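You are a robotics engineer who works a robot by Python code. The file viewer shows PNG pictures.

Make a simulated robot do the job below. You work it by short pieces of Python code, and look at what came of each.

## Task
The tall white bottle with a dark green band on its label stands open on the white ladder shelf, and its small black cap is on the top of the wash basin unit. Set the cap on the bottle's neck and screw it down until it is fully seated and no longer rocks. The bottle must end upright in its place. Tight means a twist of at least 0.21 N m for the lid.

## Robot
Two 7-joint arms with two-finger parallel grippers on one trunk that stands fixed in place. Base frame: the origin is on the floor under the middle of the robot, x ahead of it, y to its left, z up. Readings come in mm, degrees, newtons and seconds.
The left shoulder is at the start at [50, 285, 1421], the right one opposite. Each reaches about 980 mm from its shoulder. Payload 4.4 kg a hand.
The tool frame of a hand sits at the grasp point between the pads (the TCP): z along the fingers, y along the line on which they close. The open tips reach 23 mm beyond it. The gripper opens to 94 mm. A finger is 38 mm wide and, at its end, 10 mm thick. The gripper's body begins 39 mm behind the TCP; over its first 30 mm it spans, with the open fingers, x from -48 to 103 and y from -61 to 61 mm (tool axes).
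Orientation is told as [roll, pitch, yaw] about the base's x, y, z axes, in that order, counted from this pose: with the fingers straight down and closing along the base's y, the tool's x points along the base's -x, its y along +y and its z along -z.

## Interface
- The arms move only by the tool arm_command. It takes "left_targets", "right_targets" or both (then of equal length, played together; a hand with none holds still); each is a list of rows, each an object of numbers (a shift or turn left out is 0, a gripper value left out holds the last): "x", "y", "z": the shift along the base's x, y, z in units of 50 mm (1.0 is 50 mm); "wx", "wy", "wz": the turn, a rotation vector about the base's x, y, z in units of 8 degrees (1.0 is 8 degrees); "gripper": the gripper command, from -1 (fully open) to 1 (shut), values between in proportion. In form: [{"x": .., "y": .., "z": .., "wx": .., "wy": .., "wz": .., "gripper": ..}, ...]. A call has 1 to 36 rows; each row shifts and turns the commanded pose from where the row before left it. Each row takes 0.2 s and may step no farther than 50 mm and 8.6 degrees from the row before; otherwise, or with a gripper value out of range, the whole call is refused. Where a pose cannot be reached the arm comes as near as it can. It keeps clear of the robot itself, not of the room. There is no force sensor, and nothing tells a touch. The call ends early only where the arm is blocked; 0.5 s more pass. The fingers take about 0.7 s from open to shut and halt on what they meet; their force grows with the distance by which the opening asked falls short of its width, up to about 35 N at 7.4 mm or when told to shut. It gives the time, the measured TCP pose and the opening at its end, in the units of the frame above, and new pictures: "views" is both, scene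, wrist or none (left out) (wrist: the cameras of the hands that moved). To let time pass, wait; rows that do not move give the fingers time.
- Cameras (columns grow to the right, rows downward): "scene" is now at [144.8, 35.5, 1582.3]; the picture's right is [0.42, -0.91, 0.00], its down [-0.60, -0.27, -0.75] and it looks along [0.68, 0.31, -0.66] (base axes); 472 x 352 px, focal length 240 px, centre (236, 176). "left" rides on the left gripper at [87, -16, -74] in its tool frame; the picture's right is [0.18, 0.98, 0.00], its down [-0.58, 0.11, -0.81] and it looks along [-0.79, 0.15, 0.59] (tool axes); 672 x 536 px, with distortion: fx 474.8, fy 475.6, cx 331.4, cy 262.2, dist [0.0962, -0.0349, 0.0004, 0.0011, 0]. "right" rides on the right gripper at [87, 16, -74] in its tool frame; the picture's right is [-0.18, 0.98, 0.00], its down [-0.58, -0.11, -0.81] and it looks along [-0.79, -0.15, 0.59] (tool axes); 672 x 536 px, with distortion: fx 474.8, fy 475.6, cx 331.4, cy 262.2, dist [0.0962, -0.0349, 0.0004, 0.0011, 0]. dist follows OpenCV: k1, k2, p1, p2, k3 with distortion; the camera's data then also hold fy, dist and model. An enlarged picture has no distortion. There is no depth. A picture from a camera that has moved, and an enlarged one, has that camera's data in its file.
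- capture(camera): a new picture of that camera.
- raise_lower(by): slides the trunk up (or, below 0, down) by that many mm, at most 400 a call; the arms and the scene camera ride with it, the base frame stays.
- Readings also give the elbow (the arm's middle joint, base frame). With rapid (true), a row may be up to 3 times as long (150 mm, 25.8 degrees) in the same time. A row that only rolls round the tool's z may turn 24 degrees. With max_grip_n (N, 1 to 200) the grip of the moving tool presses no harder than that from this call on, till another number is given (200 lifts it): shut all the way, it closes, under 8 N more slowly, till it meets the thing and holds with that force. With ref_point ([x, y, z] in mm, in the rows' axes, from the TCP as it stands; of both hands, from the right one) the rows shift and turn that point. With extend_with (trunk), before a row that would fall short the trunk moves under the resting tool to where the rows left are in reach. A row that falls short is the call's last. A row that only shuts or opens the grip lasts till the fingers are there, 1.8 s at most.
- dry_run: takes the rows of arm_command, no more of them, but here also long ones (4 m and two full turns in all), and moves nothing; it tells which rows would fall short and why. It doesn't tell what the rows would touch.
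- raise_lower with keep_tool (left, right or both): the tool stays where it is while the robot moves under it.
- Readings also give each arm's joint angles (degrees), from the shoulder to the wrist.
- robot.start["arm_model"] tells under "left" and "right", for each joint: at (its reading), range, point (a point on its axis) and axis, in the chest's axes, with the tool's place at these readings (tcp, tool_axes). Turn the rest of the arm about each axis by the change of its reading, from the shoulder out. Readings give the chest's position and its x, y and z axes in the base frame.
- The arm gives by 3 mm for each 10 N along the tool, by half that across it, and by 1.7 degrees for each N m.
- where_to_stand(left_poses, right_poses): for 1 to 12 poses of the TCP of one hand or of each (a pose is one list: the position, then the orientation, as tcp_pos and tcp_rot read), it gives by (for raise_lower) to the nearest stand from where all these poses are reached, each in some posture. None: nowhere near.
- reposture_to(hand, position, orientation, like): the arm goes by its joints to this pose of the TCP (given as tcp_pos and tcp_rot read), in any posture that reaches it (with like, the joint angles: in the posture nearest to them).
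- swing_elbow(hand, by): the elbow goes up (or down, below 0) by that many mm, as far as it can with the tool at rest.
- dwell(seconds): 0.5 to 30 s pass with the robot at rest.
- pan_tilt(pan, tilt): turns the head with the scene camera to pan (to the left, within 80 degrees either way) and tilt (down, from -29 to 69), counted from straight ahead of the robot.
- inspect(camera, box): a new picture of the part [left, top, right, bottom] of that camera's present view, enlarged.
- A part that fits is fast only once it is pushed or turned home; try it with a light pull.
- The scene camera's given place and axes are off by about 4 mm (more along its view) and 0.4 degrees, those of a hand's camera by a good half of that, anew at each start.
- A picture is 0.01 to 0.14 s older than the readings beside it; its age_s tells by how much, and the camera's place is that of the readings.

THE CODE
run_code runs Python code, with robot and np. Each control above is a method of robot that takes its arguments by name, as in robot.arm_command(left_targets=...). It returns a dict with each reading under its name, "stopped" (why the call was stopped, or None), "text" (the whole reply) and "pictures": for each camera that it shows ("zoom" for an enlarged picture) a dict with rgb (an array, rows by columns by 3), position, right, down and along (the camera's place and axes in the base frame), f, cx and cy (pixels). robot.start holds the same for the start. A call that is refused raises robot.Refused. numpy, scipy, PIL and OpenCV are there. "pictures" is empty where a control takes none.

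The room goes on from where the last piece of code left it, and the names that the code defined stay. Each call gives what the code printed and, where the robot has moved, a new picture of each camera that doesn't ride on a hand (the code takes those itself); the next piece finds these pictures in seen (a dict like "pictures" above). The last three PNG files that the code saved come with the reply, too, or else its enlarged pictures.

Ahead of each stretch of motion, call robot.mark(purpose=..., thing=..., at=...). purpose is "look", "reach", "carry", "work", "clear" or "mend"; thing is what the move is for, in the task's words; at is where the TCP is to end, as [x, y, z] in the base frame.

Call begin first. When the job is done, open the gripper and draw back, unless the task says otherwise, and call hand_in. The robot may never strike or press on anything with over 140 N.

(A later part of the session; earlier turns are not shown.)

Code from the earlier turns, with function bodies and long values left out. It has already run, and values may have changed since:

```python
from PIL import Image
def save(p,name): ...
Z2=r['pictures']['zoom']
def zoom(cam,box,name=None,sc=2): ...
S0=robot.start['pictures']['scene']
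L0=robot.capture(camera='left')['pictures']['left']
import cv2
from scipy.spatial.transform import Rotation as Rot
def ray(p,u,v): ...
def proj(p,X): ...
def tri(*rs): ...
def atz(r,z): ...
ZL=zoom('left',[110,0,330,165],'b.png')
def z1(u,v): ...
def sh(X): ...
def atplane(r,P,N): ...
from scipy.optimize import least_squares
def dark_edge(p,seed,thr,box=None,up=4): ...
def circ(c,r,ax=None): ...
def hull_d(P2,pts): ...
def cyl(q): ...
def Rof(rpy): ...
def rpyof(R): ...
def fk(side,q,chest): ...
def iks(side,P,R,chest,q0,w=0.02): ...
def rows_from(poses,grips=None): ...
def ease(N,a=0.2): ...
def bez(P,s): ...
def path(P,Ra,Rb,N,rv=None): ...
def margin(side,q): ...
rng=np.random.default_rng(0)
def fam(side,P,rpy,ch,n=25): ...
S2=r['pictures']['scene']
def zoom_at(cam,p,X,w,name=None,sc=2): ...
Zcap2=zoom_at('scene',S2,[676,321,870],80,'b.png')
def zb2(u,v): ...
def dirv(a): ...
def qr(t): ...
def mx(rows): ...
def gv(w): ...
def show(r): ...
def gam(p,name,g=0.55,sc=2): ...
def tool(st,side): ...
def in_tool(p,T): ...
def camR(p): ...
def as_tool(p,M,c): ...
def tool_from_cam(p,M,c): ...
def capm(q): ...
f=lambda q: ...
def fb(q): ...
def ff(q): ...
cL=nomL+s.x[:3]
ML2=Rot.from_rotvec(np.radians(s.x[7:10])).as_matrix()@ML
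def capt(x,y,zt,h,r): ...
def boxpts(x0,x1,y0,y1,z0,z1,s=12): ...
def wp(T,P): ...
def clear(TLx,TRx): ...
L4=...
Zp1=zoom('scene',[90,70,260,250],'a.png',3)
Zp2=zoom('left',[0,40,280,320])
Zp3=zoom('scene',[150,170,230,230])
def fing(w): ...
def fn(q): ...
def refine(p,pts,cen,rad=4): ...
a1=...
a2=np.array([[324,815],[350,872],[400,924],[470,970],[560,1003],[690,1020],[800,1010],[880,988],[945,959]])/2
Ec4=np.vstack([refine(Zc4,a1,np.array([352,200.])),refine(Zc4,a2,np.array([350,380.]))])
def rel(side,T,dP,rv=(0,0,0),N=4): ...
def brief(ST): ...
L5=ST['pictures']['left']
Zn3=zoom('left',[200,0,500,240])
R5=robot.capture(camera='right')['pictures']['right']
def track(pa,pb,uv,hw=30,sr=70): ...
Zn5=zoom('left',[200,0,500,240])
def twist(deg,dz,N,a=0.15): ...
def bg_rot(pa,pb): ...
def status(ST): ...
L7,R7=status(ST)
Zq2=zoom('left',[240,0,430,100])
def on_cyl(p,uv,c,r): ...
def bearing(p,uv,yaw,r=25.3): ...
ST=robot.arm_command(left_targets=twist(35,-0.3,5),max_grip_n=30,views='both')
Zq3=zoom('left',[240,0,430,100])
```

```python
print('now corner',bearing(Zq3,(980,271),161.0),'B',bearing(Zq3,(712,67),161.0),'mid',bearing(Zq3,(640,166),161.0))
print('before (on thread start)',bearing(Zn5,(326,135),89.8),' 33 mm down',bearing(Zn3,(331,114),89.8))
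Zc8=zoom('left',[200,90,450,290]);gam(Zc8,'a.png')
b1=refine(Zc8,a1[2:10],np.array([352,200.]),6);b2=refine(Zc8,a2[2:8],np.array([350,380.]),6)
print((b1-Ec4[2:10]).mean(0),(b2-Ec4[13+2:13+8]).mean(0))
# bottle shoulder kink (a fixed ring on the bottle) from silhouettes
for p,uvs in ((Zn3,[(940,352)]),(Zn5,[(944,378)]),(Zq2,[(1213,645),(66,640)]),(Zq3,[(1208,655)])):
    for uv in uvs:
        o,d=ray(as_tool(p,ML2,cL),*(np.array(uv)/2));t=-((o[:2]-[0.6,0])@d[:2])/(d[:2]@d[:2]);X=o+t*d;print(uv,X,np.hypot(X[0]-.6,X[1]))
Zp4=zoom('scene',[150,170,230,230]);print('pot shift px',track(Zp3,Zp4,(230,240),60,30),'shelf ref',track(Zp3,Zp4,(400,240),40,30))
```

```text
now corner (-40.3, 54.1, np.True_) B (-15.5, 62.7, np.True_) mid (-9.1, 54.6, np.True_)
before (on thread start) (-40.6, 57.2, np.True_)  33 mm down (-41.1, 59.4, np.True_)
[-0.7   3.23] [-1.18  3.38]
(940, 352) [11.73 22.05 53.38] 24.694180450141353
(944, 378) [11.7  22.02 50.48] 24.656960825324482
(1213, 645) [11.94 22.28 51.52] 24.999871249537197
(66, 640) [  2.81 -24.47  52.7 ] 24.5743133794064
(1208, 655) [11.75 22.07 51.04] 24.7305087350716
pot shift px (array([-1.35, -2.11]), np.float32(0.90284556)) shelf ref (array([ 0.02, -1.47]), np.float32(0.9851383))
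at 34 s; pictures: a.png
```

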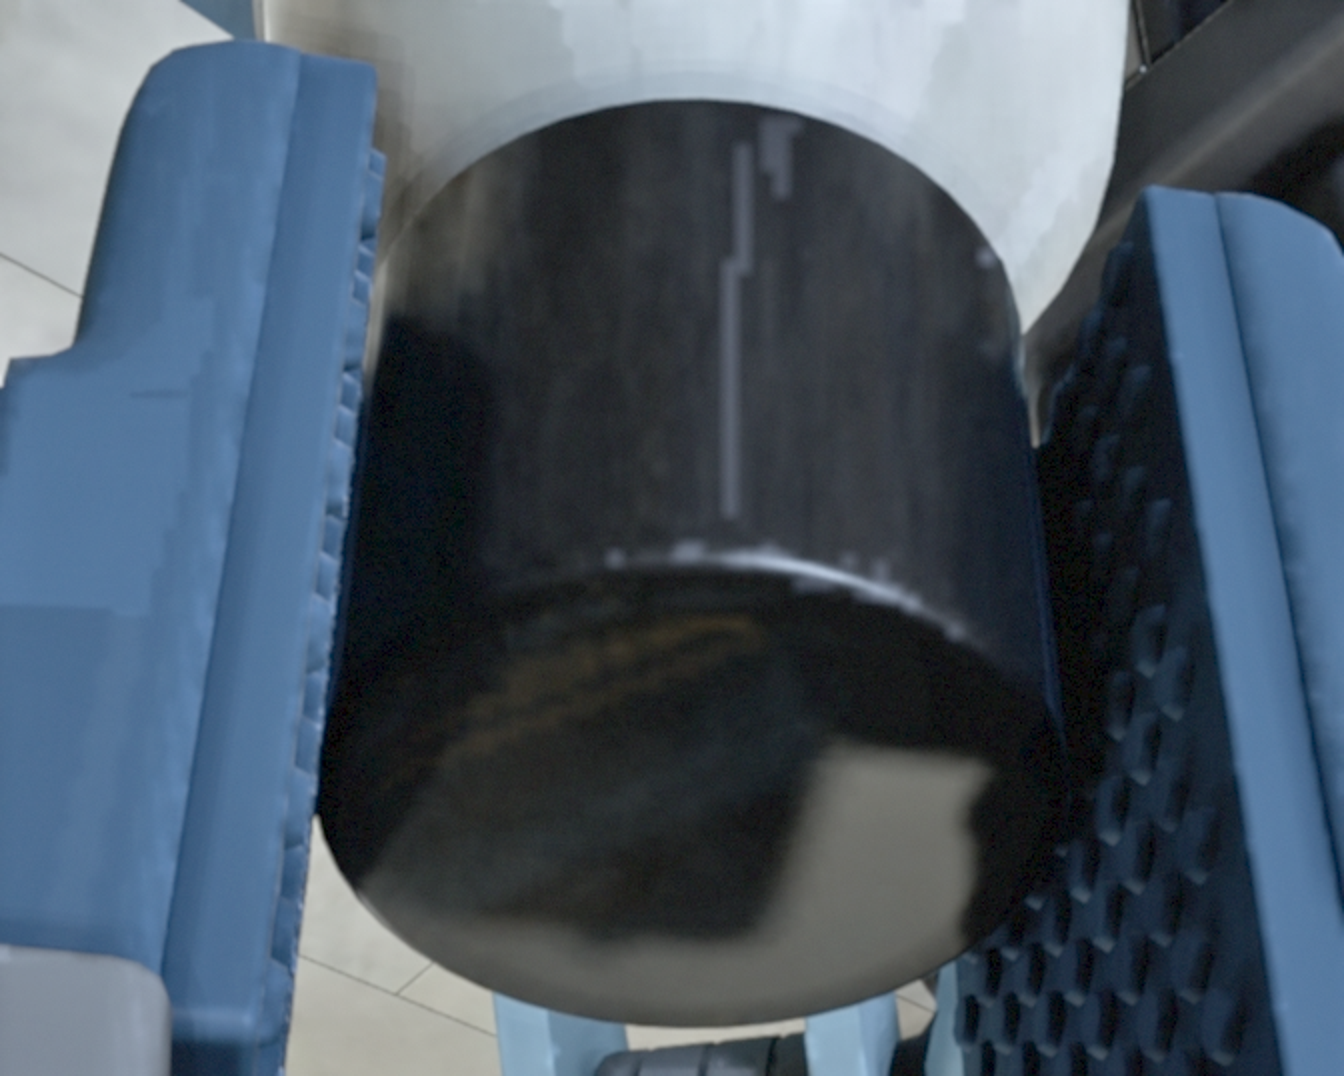

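```python
ST=robot.arm_command(left_targets=twist(18,0,3,0.3),views='both');ST9=ST
L9,R9=status(ST);print('commanded yaw',89.84-255-35-18+360)
Zq4=zoom('left',[240,0,430,100]);gam(Zq4,'c.png',0.8)
Zc9=zoom('left',[200,90,450,290]);gam(Zc9,'a.png')
```

```text
None t 35.1 L [609.4, 59.5, 1187.5] [-0.3, -0.3, 143.1] 33.2 j7 -148.6 | R [609.4, 60.2, 1088.8] 48.0
L cam [ 610.15   60.54 1187.6 ] [ -0.06  -0.27 143.16]
R cam [ 608.26   60.29 1087.38] [-0.01 -0.34 -0.89] bg yaw [(-0.76, 0.97), (-0.49, 0.98), (-0.87, 0.99), (-0.86, 0.99)]
commanded yaw 141.84
at 35 s; pictures: scene, c.png, a.png
```

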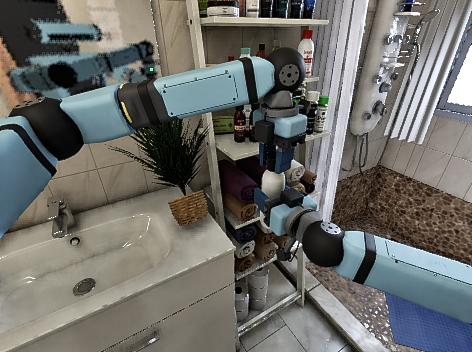

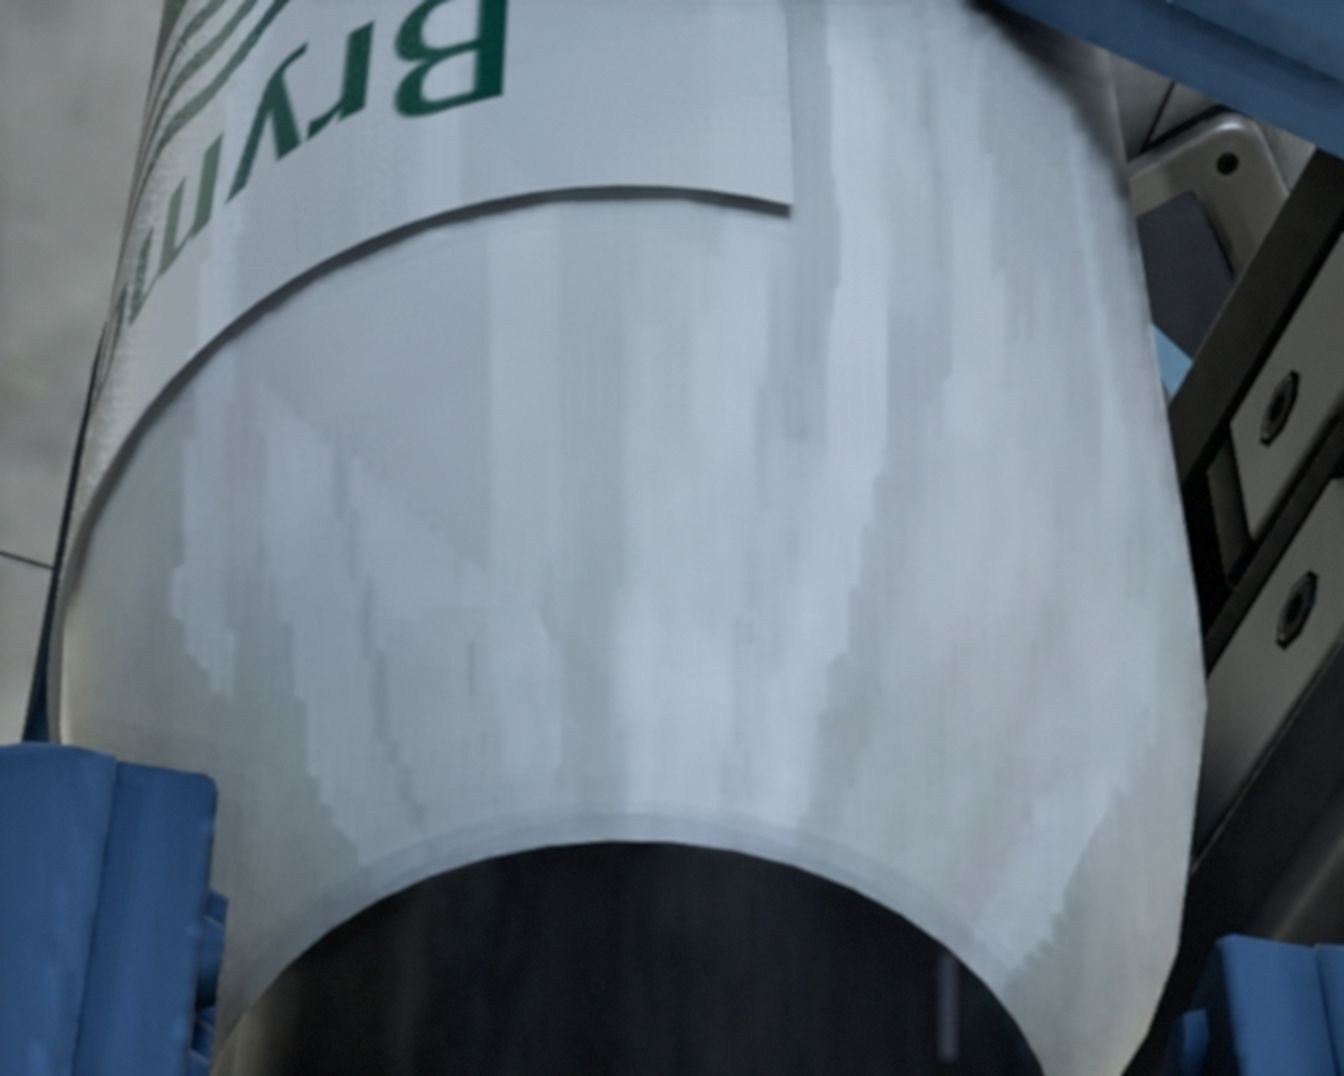

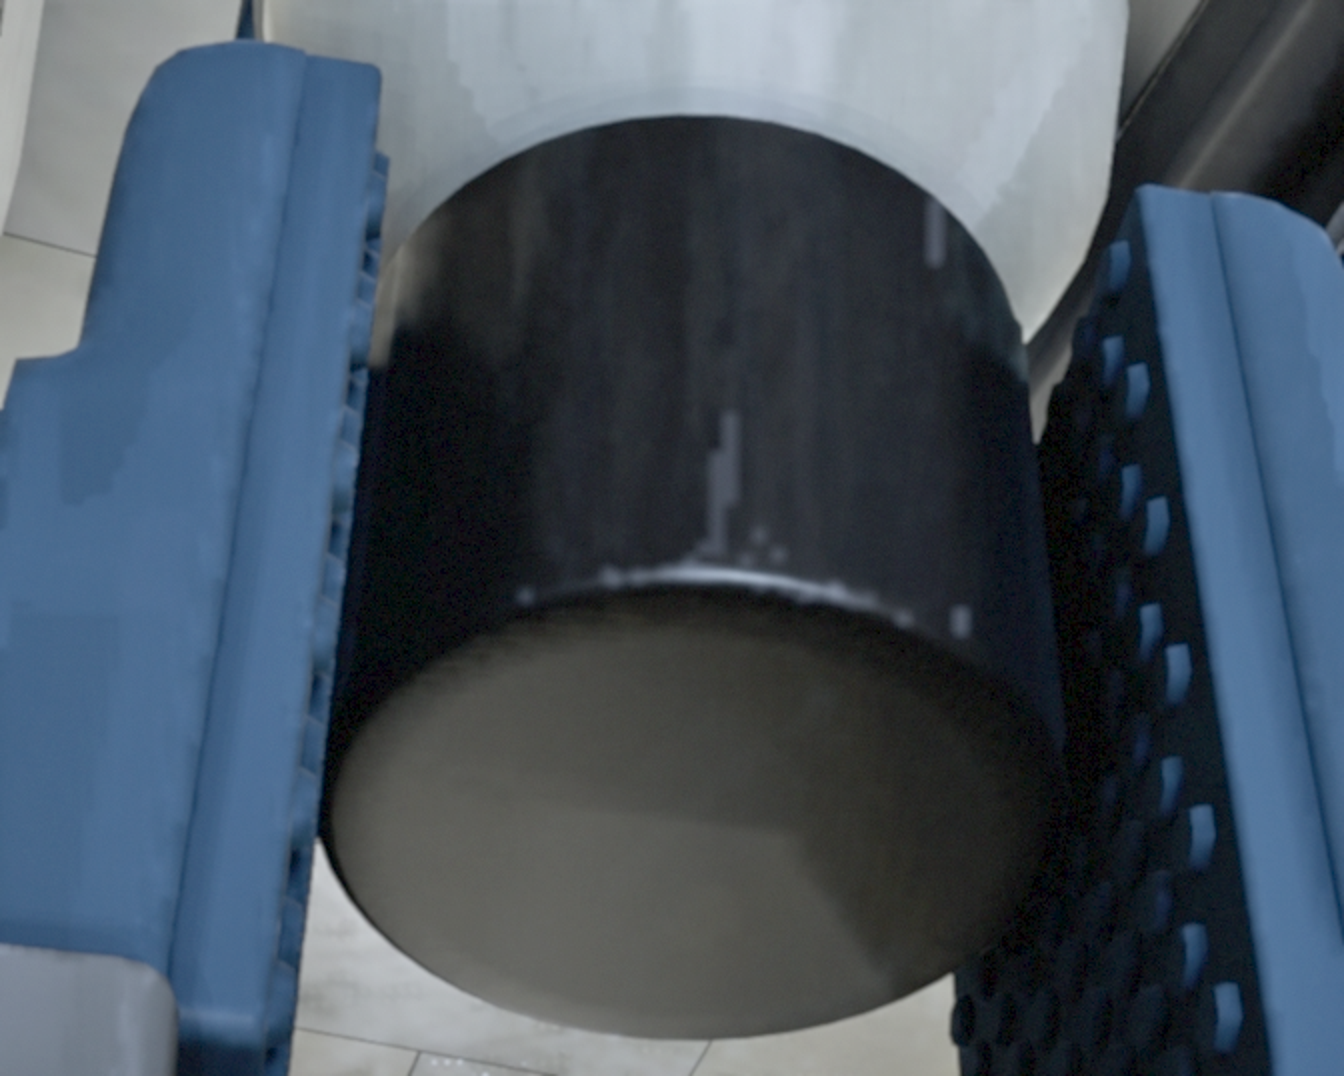

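```python
print('bottle label corner',bearing(Zq4,(791,207),143.16))
Zp5=zoom('scene',[150,180,230,240],'a.png',3)
Zp6=zoom('scene',[130,100,230,175]);gam(Zp6,'b.png',0.7,3)
Zr6=zoom('right',[430,0,610,144],'c.png',2)
```

```text
bottle label corner (-39.8, 52.9, np.True_)
at 35 s; pictures: a.png, b.png, c.png
```

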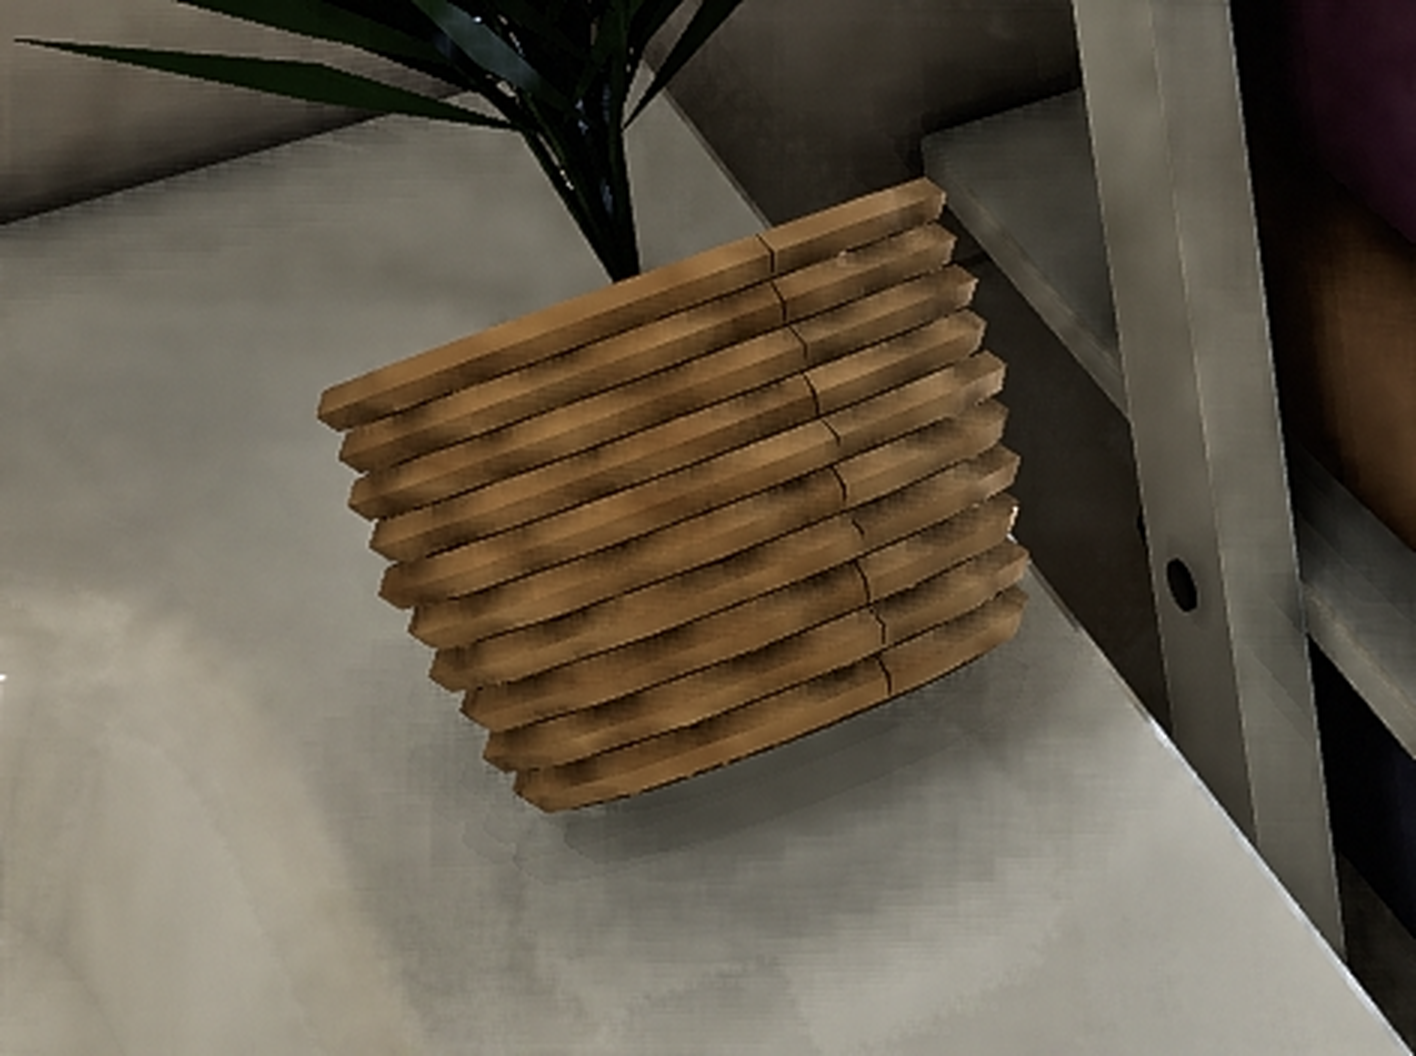

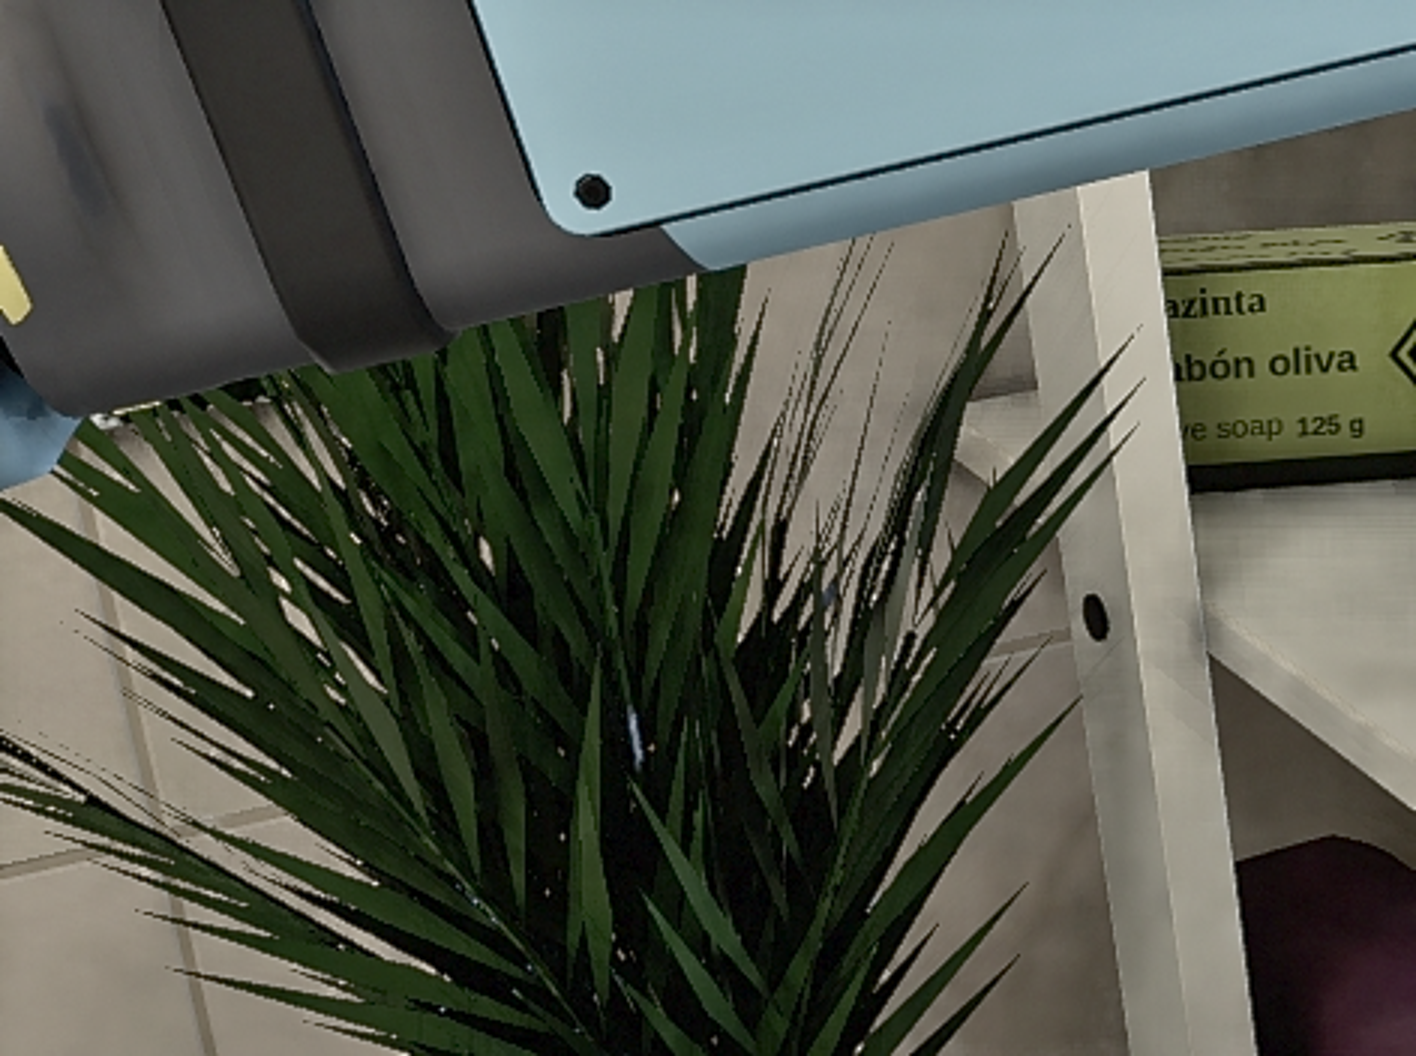

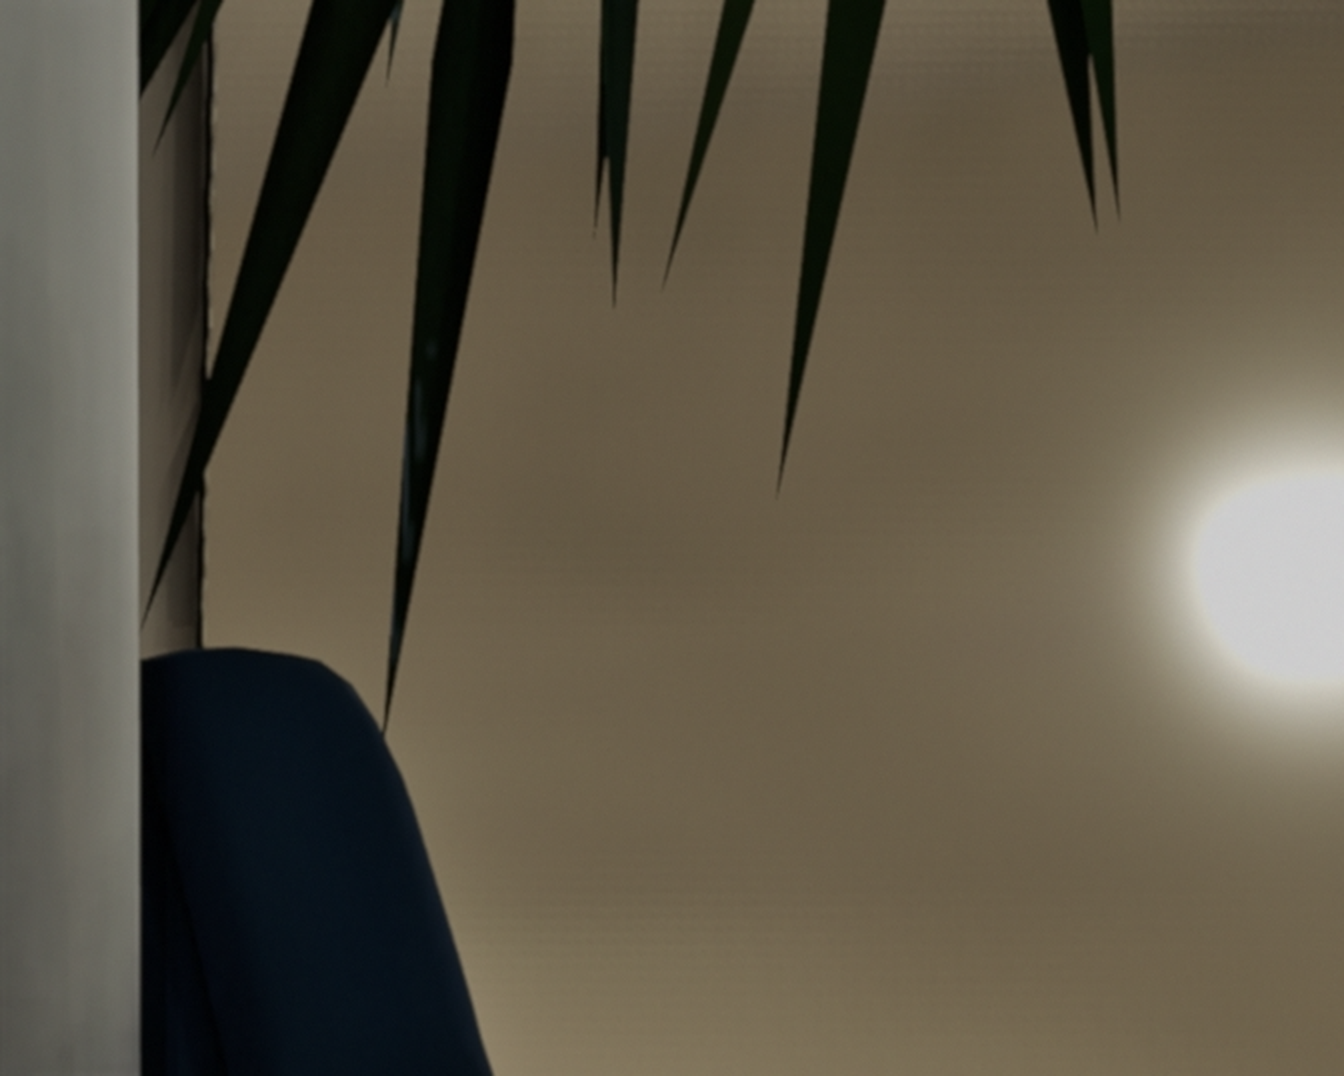

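```python
def pot(c,ax,rb,rt,h):
    ax=np.array(ax,float);ax/=np.linalg.norm(ax)
    return np.vstack([circ(c,rb-2,ax),circ(c+ax*4,rb,ax),circ(c+ax*(h-4),rt,ax),circ(c+ax*h,rt-2,ax)])
e5=np.array([(318,412),(322,388),(500,325),(700,255),(925,178),(946,198),(978,285),(1004,372),(1018,462),(1029,565),(1020,632),(890,693),(700,770),(552,812),(513,793),(430,675),(380,595)])/3
e2=np.array([(430,432),(468,372),(503,318),(553,272),(603,230),(660,197),(690,200),(780,250),(865,305),(437,462),(520,530),(620,595),(738,658)])/2
o1=np.array([(57,0),(62,28),(78,58),(110,85),(135,97),(205,104),(275,92),(330,68),(368,35),(386,0)])/2
o2=np.array([(1135,462),(1080,485),(1030,520),(990,570),(950,650),(928,760),(930,850),(1230,470),(1300,500),(1340,540)])/2
o3=np.array([(342,125),(338,103),(263,122)],float)
o4=np.array([(67,0),(80,28),(110,45),(145,47),(180,36),(203,10)],float)
def fp(q):
    c=q[:3];ax=[q[3],q[4],1];rb,rt,h=q[5:8];c0=np.array([q[8],q[9],853.])
    A=pot(c,ax,rb,rt,h);B=pot(c0,[0,0,1],rb,rt,h)
    return np.r_[hull_d(proj(Zp5,A),e5)*.5,hull_d(proj(Zp2,A),e2)*.4,hull_d(proj(Zcap2,B),o1)*.55,hull_d(proj(ZL,B),o2)*.5,hull_d(proj(L0,B),o3)*1.4,hull_d(proj(Z2,B),o4)*.7,(A[:,2].min()-853)*2]
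s=least_squares(fp,[750,380,880,.5,.5,45,55,85,820,482]);q=s.x;print(q,np.std(s.fun))
PC=q[:3];PA=np.array([q[3],q[4],1]);PA/=np.linalg.norm(PA);rb,rt,hp=q[5:8];PC0=np.array([q[8],q[9],853])
print('tilt',np.degrees(np.arccos(PA[2])),'azim',np.degrees(np.arctan2(PA[1],PA[0])),'now',sh(PC),'orig',sh(PC0))
def on_pot(p,uv,c,ax):
    o,d=ray(p,*uv);t=np.linspace(100,1200,22001);X=o+np.outer(t,d)-c;z=X@ax;r=np.linalg.norm(X-np.outer(z,ax),axis=1)
    i=np.argmax((r<rb+(rt-rb)*z/hp-1.5)&(z>0)&(z<hp));return X[i]
Rt=Rot.align_vectors([PA],[[0,0,1]])[0].as_matrix()
for p,uv in[(Zp5,(770/3,252/3)),(Zp5,(886/3,675/3)),(Zp2,(702/2,562/2)),(Zp2,(855/2,305/2))]:
    v=Rt.T@on_pot(p,uv,PC,PA);print('seam now',v,np.degrees(np.arctan2(v[1],v[0])))
for p,uv in[(Zcap2,(274/2,80/2)),(Zcap2,(272/2,10/2)),(ZL,(1020/2,665/2))]:
    v=on_pot(p,uv,PC0,np.array([0,0,1.]));print('seam orig',v,np.degrees(np.arctan2(v[1],v[0])))
WC,er=tri(ray(Zp2,55/2,522/2),ray(Zp5,640/3,55/3));print('counter back corner',WC,er,sh(WC), sh(atz(ray(Zp5,0,224/3),853)),sh(atz(ray(Zp5,1416/3,1056/3),853)),sh(atz(ray(Zp5,760/3,222/3),853)),sh(atz(ray(Z2,456,320),853)))
for nm,a,b in[('A',(1142,327),(385,733)),('B',(1072,224),(143,627)),('A2',(1142,327),(143,627)),('B2',(1072,224),(385,733)),('B3',(1007,232),(778,497))]:
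    X,er=tri(ray(Zp6,a[0]/3,a[1]/3),ray(Zr6,b[0]/2,b[1]/2));print(nm,X,er)
```

```text
[699.55 303.59 888.2    0.6    0.88  50.13  63.34  84.75 823.72 476.91] 2.363673799406004
tilt 46.7216520806614 azim 55.735171241568885 now [-138.98    4.78  888.2 ] orig [-171.33  215.52  853.  ]
seam now [-26.96 -53.22  71.04] -116.86678213855357
seam now [22.73 -2.69  0.  ] -6.759467933090636
seam now [-30.56 -51.87  74.42] -120.50466834919108
seam now [-27.07 -40.67   1.59] -123.64369665134386
seam orig [-36.23 -33.94   6.63] -136.8660470524849
seam orig [-38.05 -38.59  35.83] -134.5929965273281
seam orig [-40.21 -42.8   84.74] -133.2090419091428
counter back corner [944.65 457.73 860.12] [2.6, 2.6] [-71.44 286.34 860.12] [-221.22  297.59  853.  ] [-69.48 -96.06 853.  ] [-70.52 209.37 853.  ] [ -71.81 -130.81  853.  ]
A [ 708.17  242.17 1208.07] [4.9, 4.9]
B [ 744.65  262.53 1218.73] [2.2, 2.2]
A2 [ 731.07  245.34 1203.98] [1.2, 1.2]
B2 [ 719.66  258.53 1222.58] [4.3, 4.3]
B3 [ 706.91  277.5  1214.58] [17.6, 17.6]
at 35 s; pictures: none, as the robot has not moved
```

```python
def over(p,sets,name,sc=2,g=0.8):
    im=np.clip((p['rgb']/255.)**g*255,0,255).astype(np.uint8);im=cv2.resize(im,None,fx=sc,fy=sc,interpolation=cv2.INTER_CUBIC)
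    for X,col in sets:
        for u,v in np.atleast_2d(proj(p,X)):
            if abs(u)<5000 and abs(v)<5000: cv2.circle(im,(int(u*sc),int(v*sc)),2,col,-1)
    if name: Image.fromarray(im).save(name)
    return im
A=pot(PC,PA,rb,rt,hp);B=pot(PC0,[0,0,1],rb,rt,hp)
print(s.fun)
over(Zp5,[(A,(255,0,0))],'a.png',2);over(Zp2,[(A,(255,0,0))],'b.png',2)
i1=over(Zcap2,[(B,(255,0,0))],None,2);i2=over(L0,[(B,(255,0,0))],None,2)[:704,300:1000]
Image.fromarray(np.hstack([i1,i2])).save('c.png')
```

```text
[-0.05  2.55 -4.82 -9.17 -0.22  2.11  2.85  2.63  0.36 -2.89  3.78  1.71
 -1.65 -1.64  1.7   1.12 -0.12 -1.85 -0.7   1.16 -0.28 -2.26 -2.49 -0.46
 -0.2  -0.09  1.42  3.93  5.08  4.84  0.36  2.28  1.78  0.61  0.51 -0.34
 -0.68 -0.83 -0.99 -0.76 -0.76 -0.91  0.34  2.93  4.07 -1.05 -0.24 -2.58
 -1.97 -2.36 -3.45 -0.15 -1.66  2.34  2.31  0.31 -0.73 -0.74 -0.85  0.32]
at 35 s; pictures: a.png, b.png, c.png
```

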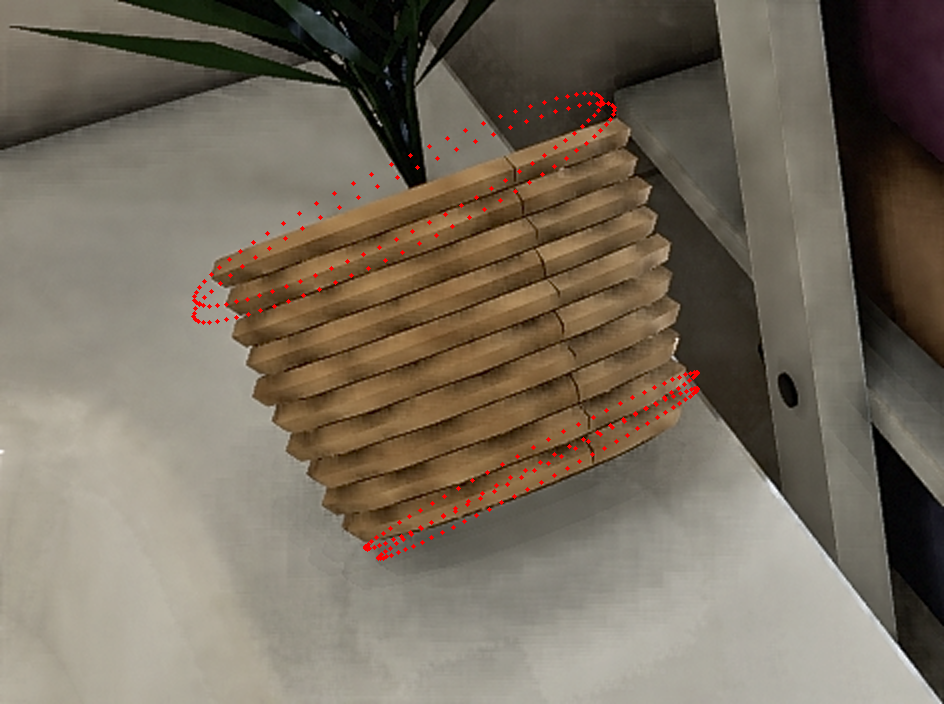

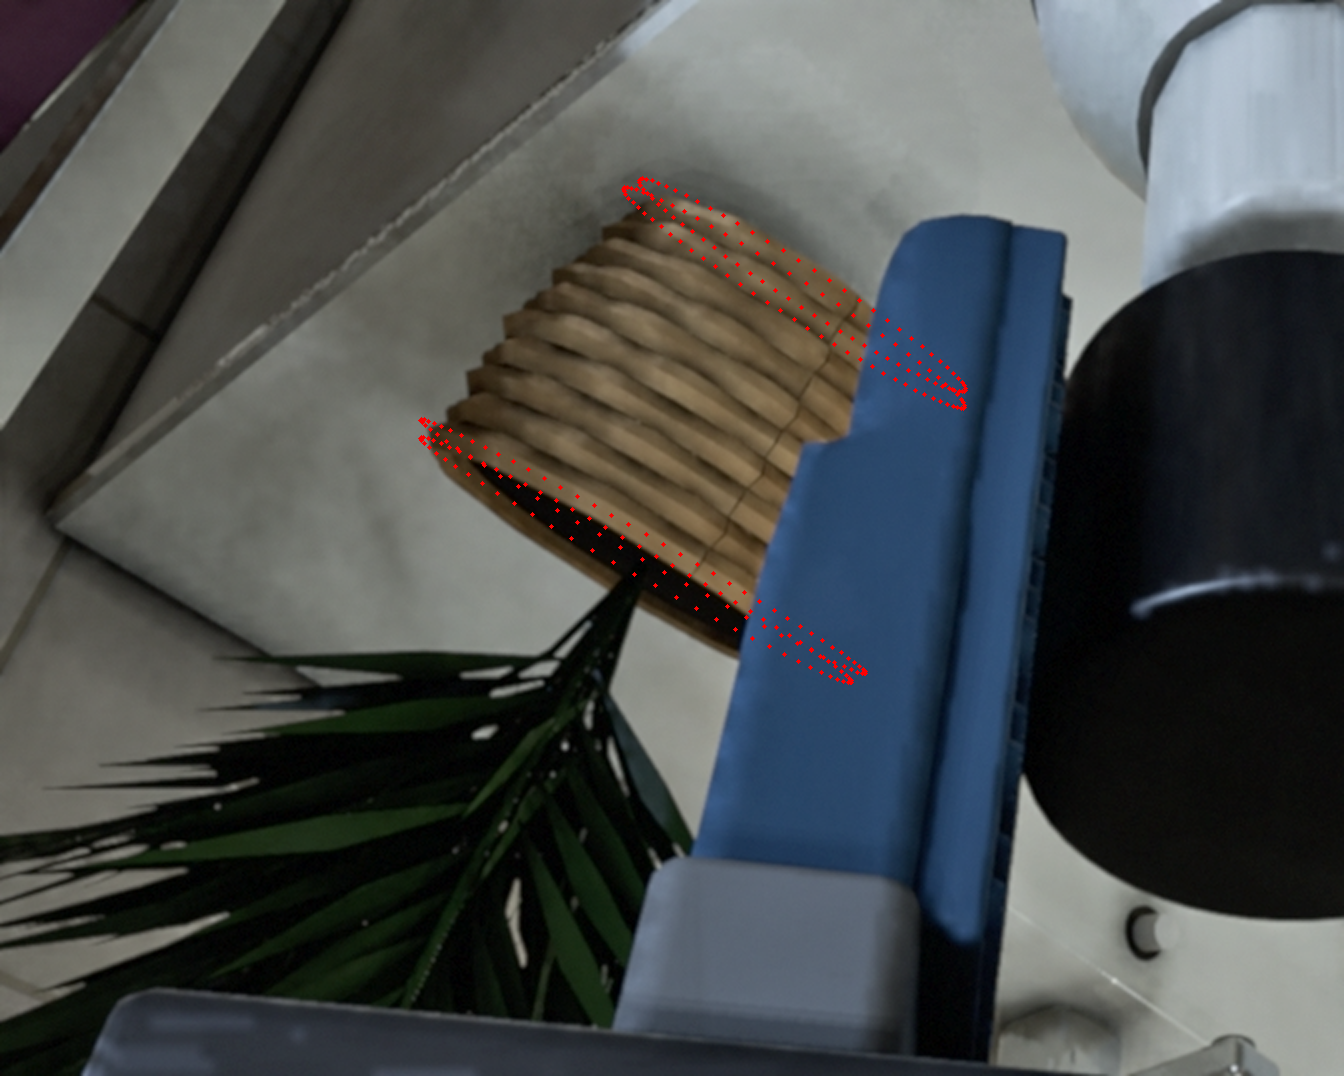

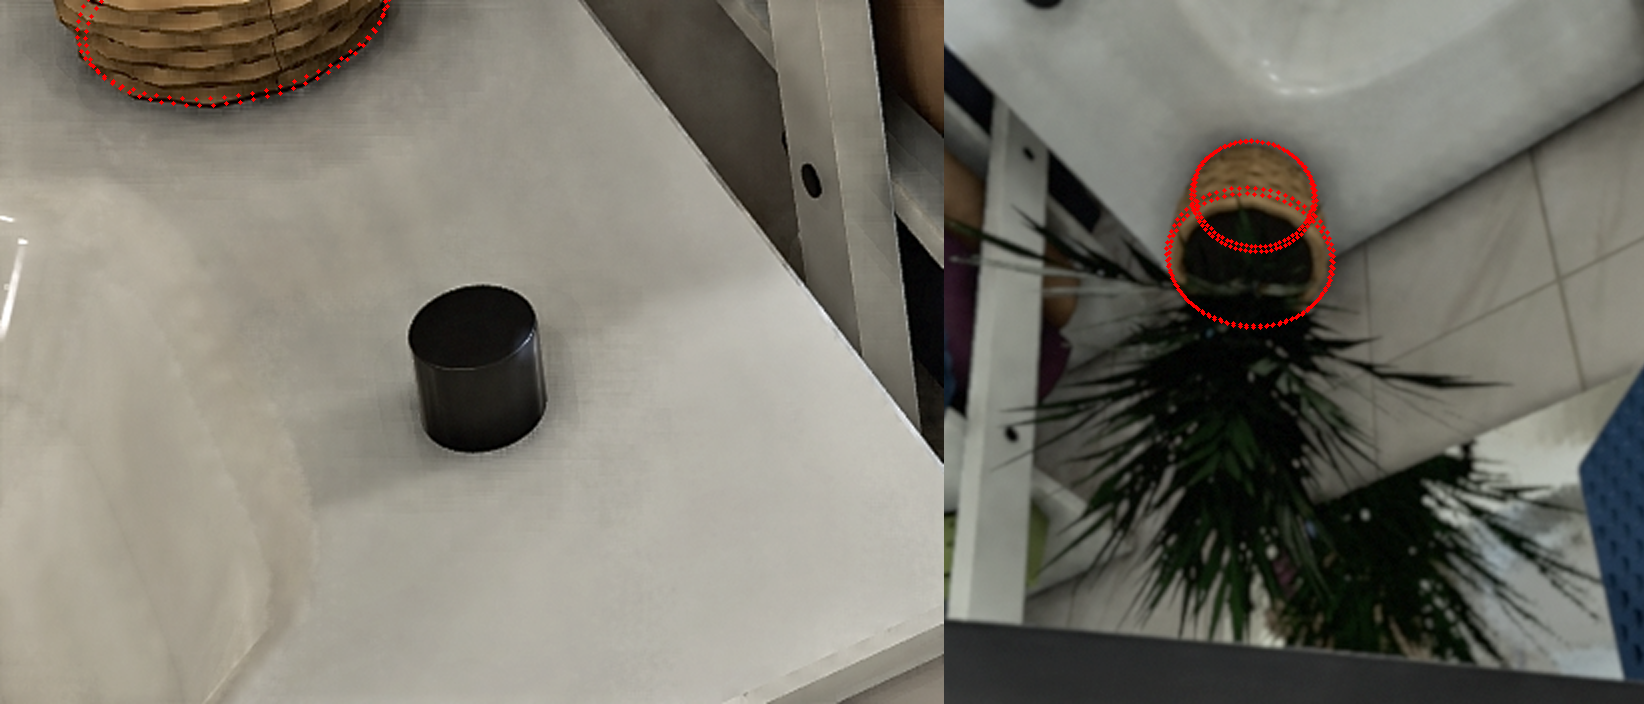

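```python
print('seam top',tri(ray(Zp5,772/3,258/3),ray(Zp2,698/2,570/2)),'seam bottom',tri(ray(Zp5,887/3,680/3),ray(Zp2,856/2,305/2)))
def pot(c,ax,rb,rm,rt,h):
    ax=np.array(ax,float);ax/=np.linalg.norm(ax)
    return np.vstack([circ(c,rb-3,ax),circ(c+ax*4,rb,ax),circ(c+ax*h*.5,rm,ax),circ(c+ax*(h-4),rt,ax),circ(c+ax*h,rt-3,ax)])
def fp(q):
    c=q[:3];ax=[q[3],q[4],1];rb,rm,rt,h=q[5:9];c0=np.array([q[9],q[10],853.])
    A=pot(c,ax,rb,rm,rt,h);B=pot(c0,[0,0,1],rb,rm,rt,h)
    return np.r_[hull_d(proj(Zp5,A),e5)*.5,hull_d(proj(Zp2,A),e2)*.4,hull_d(proj(Zcap2,B),o1)*.4,hull_d(proj(ZL,B),o2)*.3,hull_d(proj(L0,B),o3)*1,hull_d(proj(Z2,B),o4)*.4,(A[:,2].min()-853)*.5]
res=[]
for k in range(8):
    s=least_squares(fp,np.array([715,315,882,.5,.55,48,56,58,82,823,477])+rng.normal(0,1,11)*[8,8,3,.1,.1,1,1,1,3,0,0]);res.append((s.cost,s.x,s.fun))
res.sort(key=lambda a:a[0]);print([round(r[0]) for r in res]);q=res[0][1];print(q,np.std(res[0][2]),res[0][2][-1])
PC=q[:3];PA=np.array([q[3],q[4],1]);PA/=np.linalg.norm(PA);rb,rm,rt,hp=q[5:9];PC0=np.array([q[9],q[10],853])
print('tilt',np.degrees(np.arccos(PA[2])),'azim',np.degrees(np.arctan2(PA[1],PA[0])),'now',sh(PC),'orig',sh(PC0))
Rt=Rot.align_vectors([PA],[[0,0,1]])[0].as_matrix()
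for p,uv in[(Zp5,(772/3,258/3)),(Zp5,(870/3,600/3)),(Zp2,(702/2,562/2)),(Zp2,(840/2,325/2))]:
    v=Rt.T@on_pot(p,uv,PC,PA);print('seam now',v,np.degrees(np.arctan2(v[1],v[0])))
for p,uv in[(Zcap2,(274/2,80/2)),(Zcap2,(272/2,10/2)),(ZL,(1020/2,665/2))]:
    v=on_pot(p,uv,PC0,np.array([0,0,1.]));print('seam orig',v,np.degrees(np.arctan2(v[1],v[0])))
A=pot(PC,PA,rb,rm,rt,hp)
over(Zp5,[(A,(255,0,0))],'a.png',2);over(Zp2,[(A,(255,0,0))],'b.png',2)
Image.fromarray(np.hstack([L4['rgb'],L5['rgb']])).save('c.png')
```

```text
seam top (array([709.41, 308.65, 984.14]), [3.6, 3.6]) seam bottom (array([682.13, 280.78, 916.3 ]), [2.1, 2.1])
[35, 35, 35, 35, 35, 35, 35, 35]
[702.72 311.88 884.75   0.45   0.56  49.26  59.24  60.35  83.95 822.59
 475.93] 1.0778396062269469 2.3177384825303875
tilt 35.87673148923641 azim 51.17341935919344 now [-142.51   12.93  884.75] orig [-171.46  214.03  853.  ]
seam now [-29.91 -49.75  78.02] -121.01236186306377
seam now [-26.3  -42.32  15.92] -121.85641333131402
seam now [-30.95 -49.9   83.16] -121.80393769107064
seam now [-27.65 -40.96  12.81] -124.01846183366757
seam orig [-35.54 -33.25   7.01] -136.90352591668528
seam orig [-36.71 -37.47  35.66] -134.410359066812
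seam orig [-38.49 -41.82  83.93] -132.62634172471255
at 35 s; pictures: a.png, b.png, c.png
```

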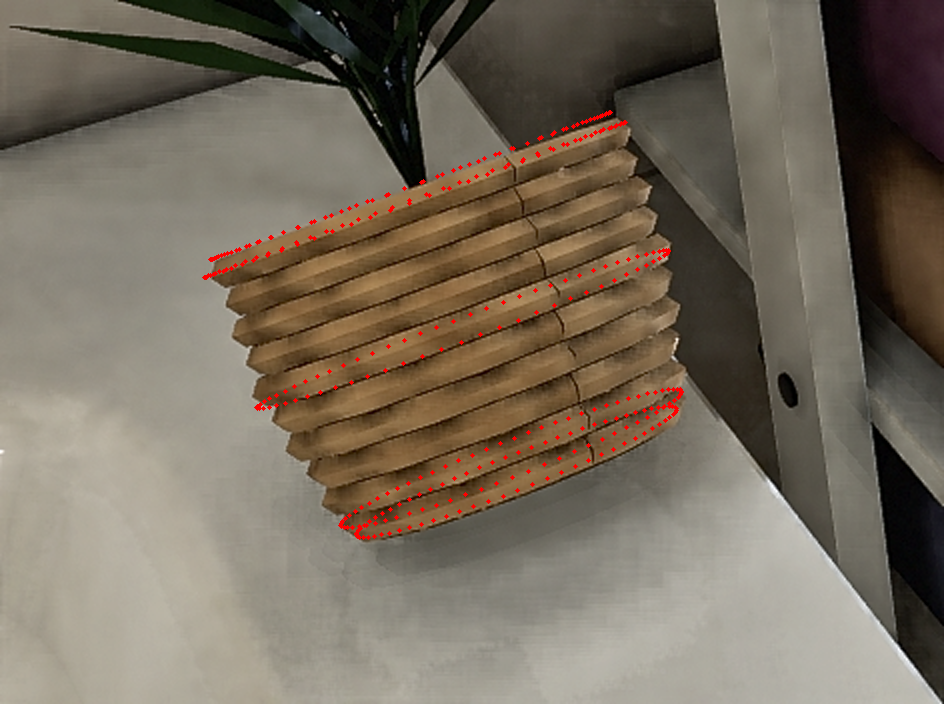

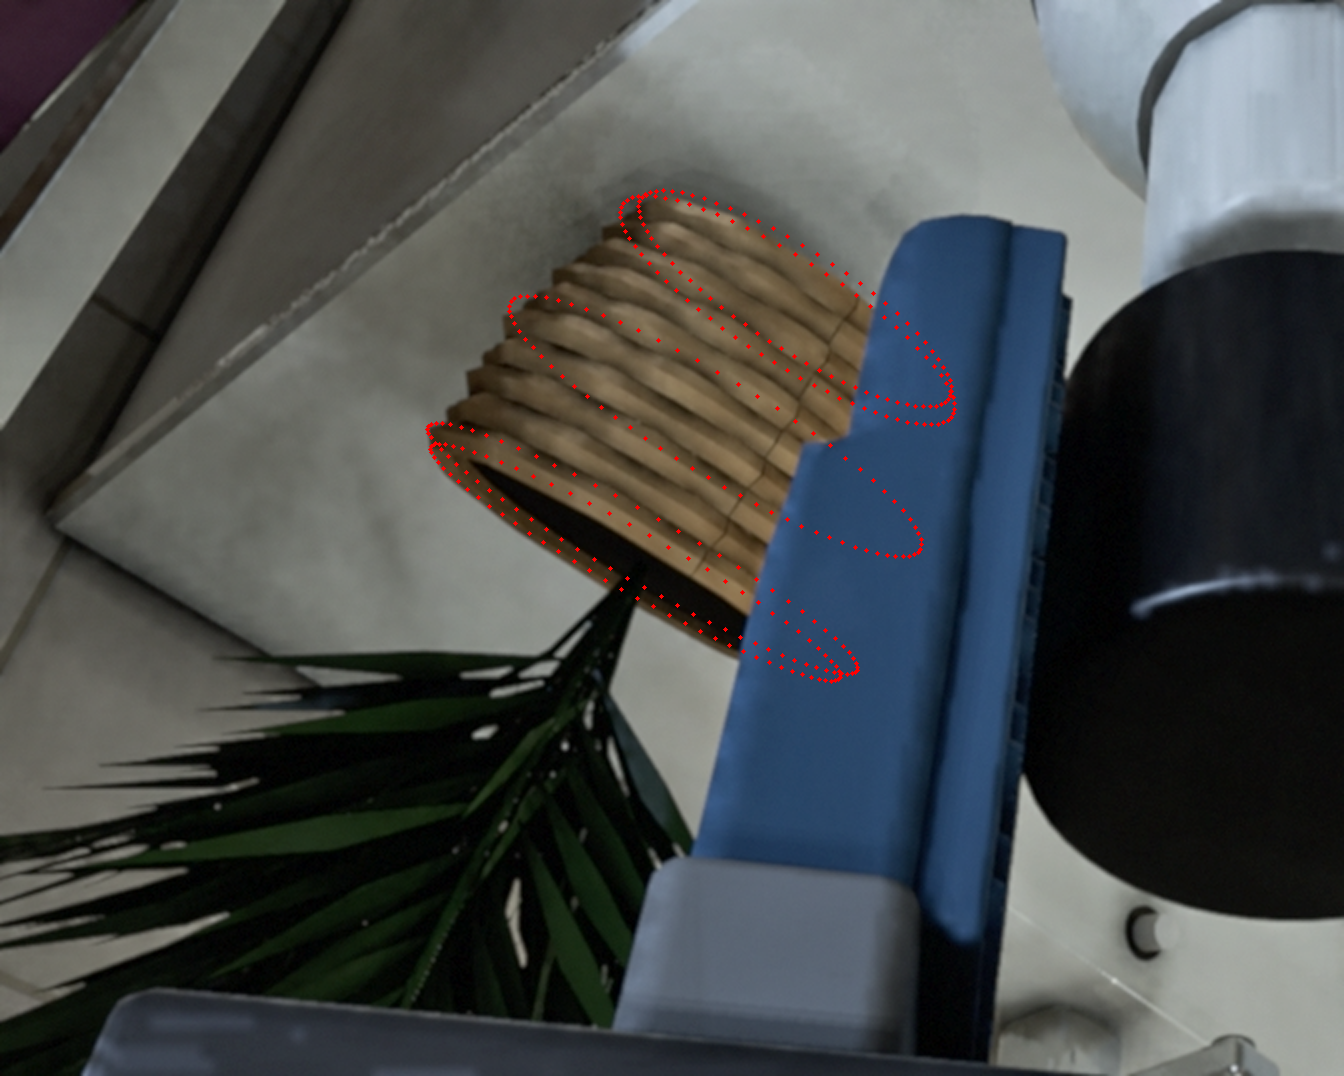

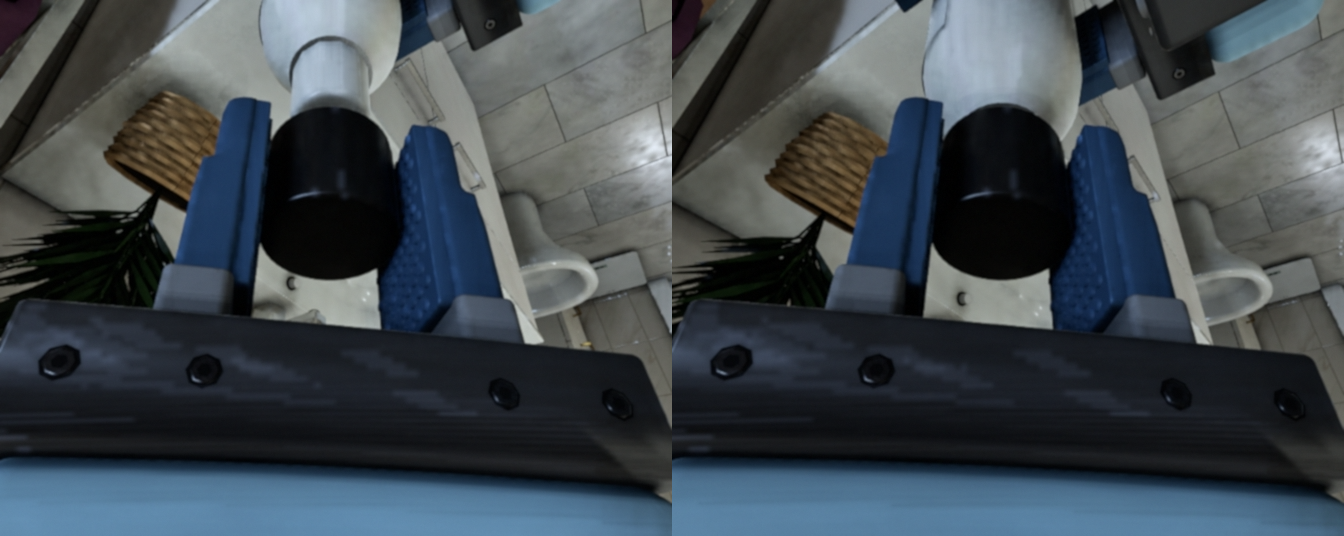

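```python
def crop(p,box,sc,g=0.5):
    l,t,r,b=box
    im=np.clip((p['rgb'][t:b,l:r]/255.)**g*255,0,255).astype(np.uint8)
    return cv2.resize(im,None,fx=sc,fy=sc,interpolation=cv2.INTER_CUBIC)
Image.fromarray(crop(L0,(120,40,460,340),4)).save('a.png')
Image.fromarray(np.hstack([crop(S0,(150,60,250,200),7),crop(S2,(90,70,200,210),7)])).save('b.png')
gam(Zp1,'c.png',0.5,3)
```

```text
at 35 s; pictures: a.png, b.png, c.png
```

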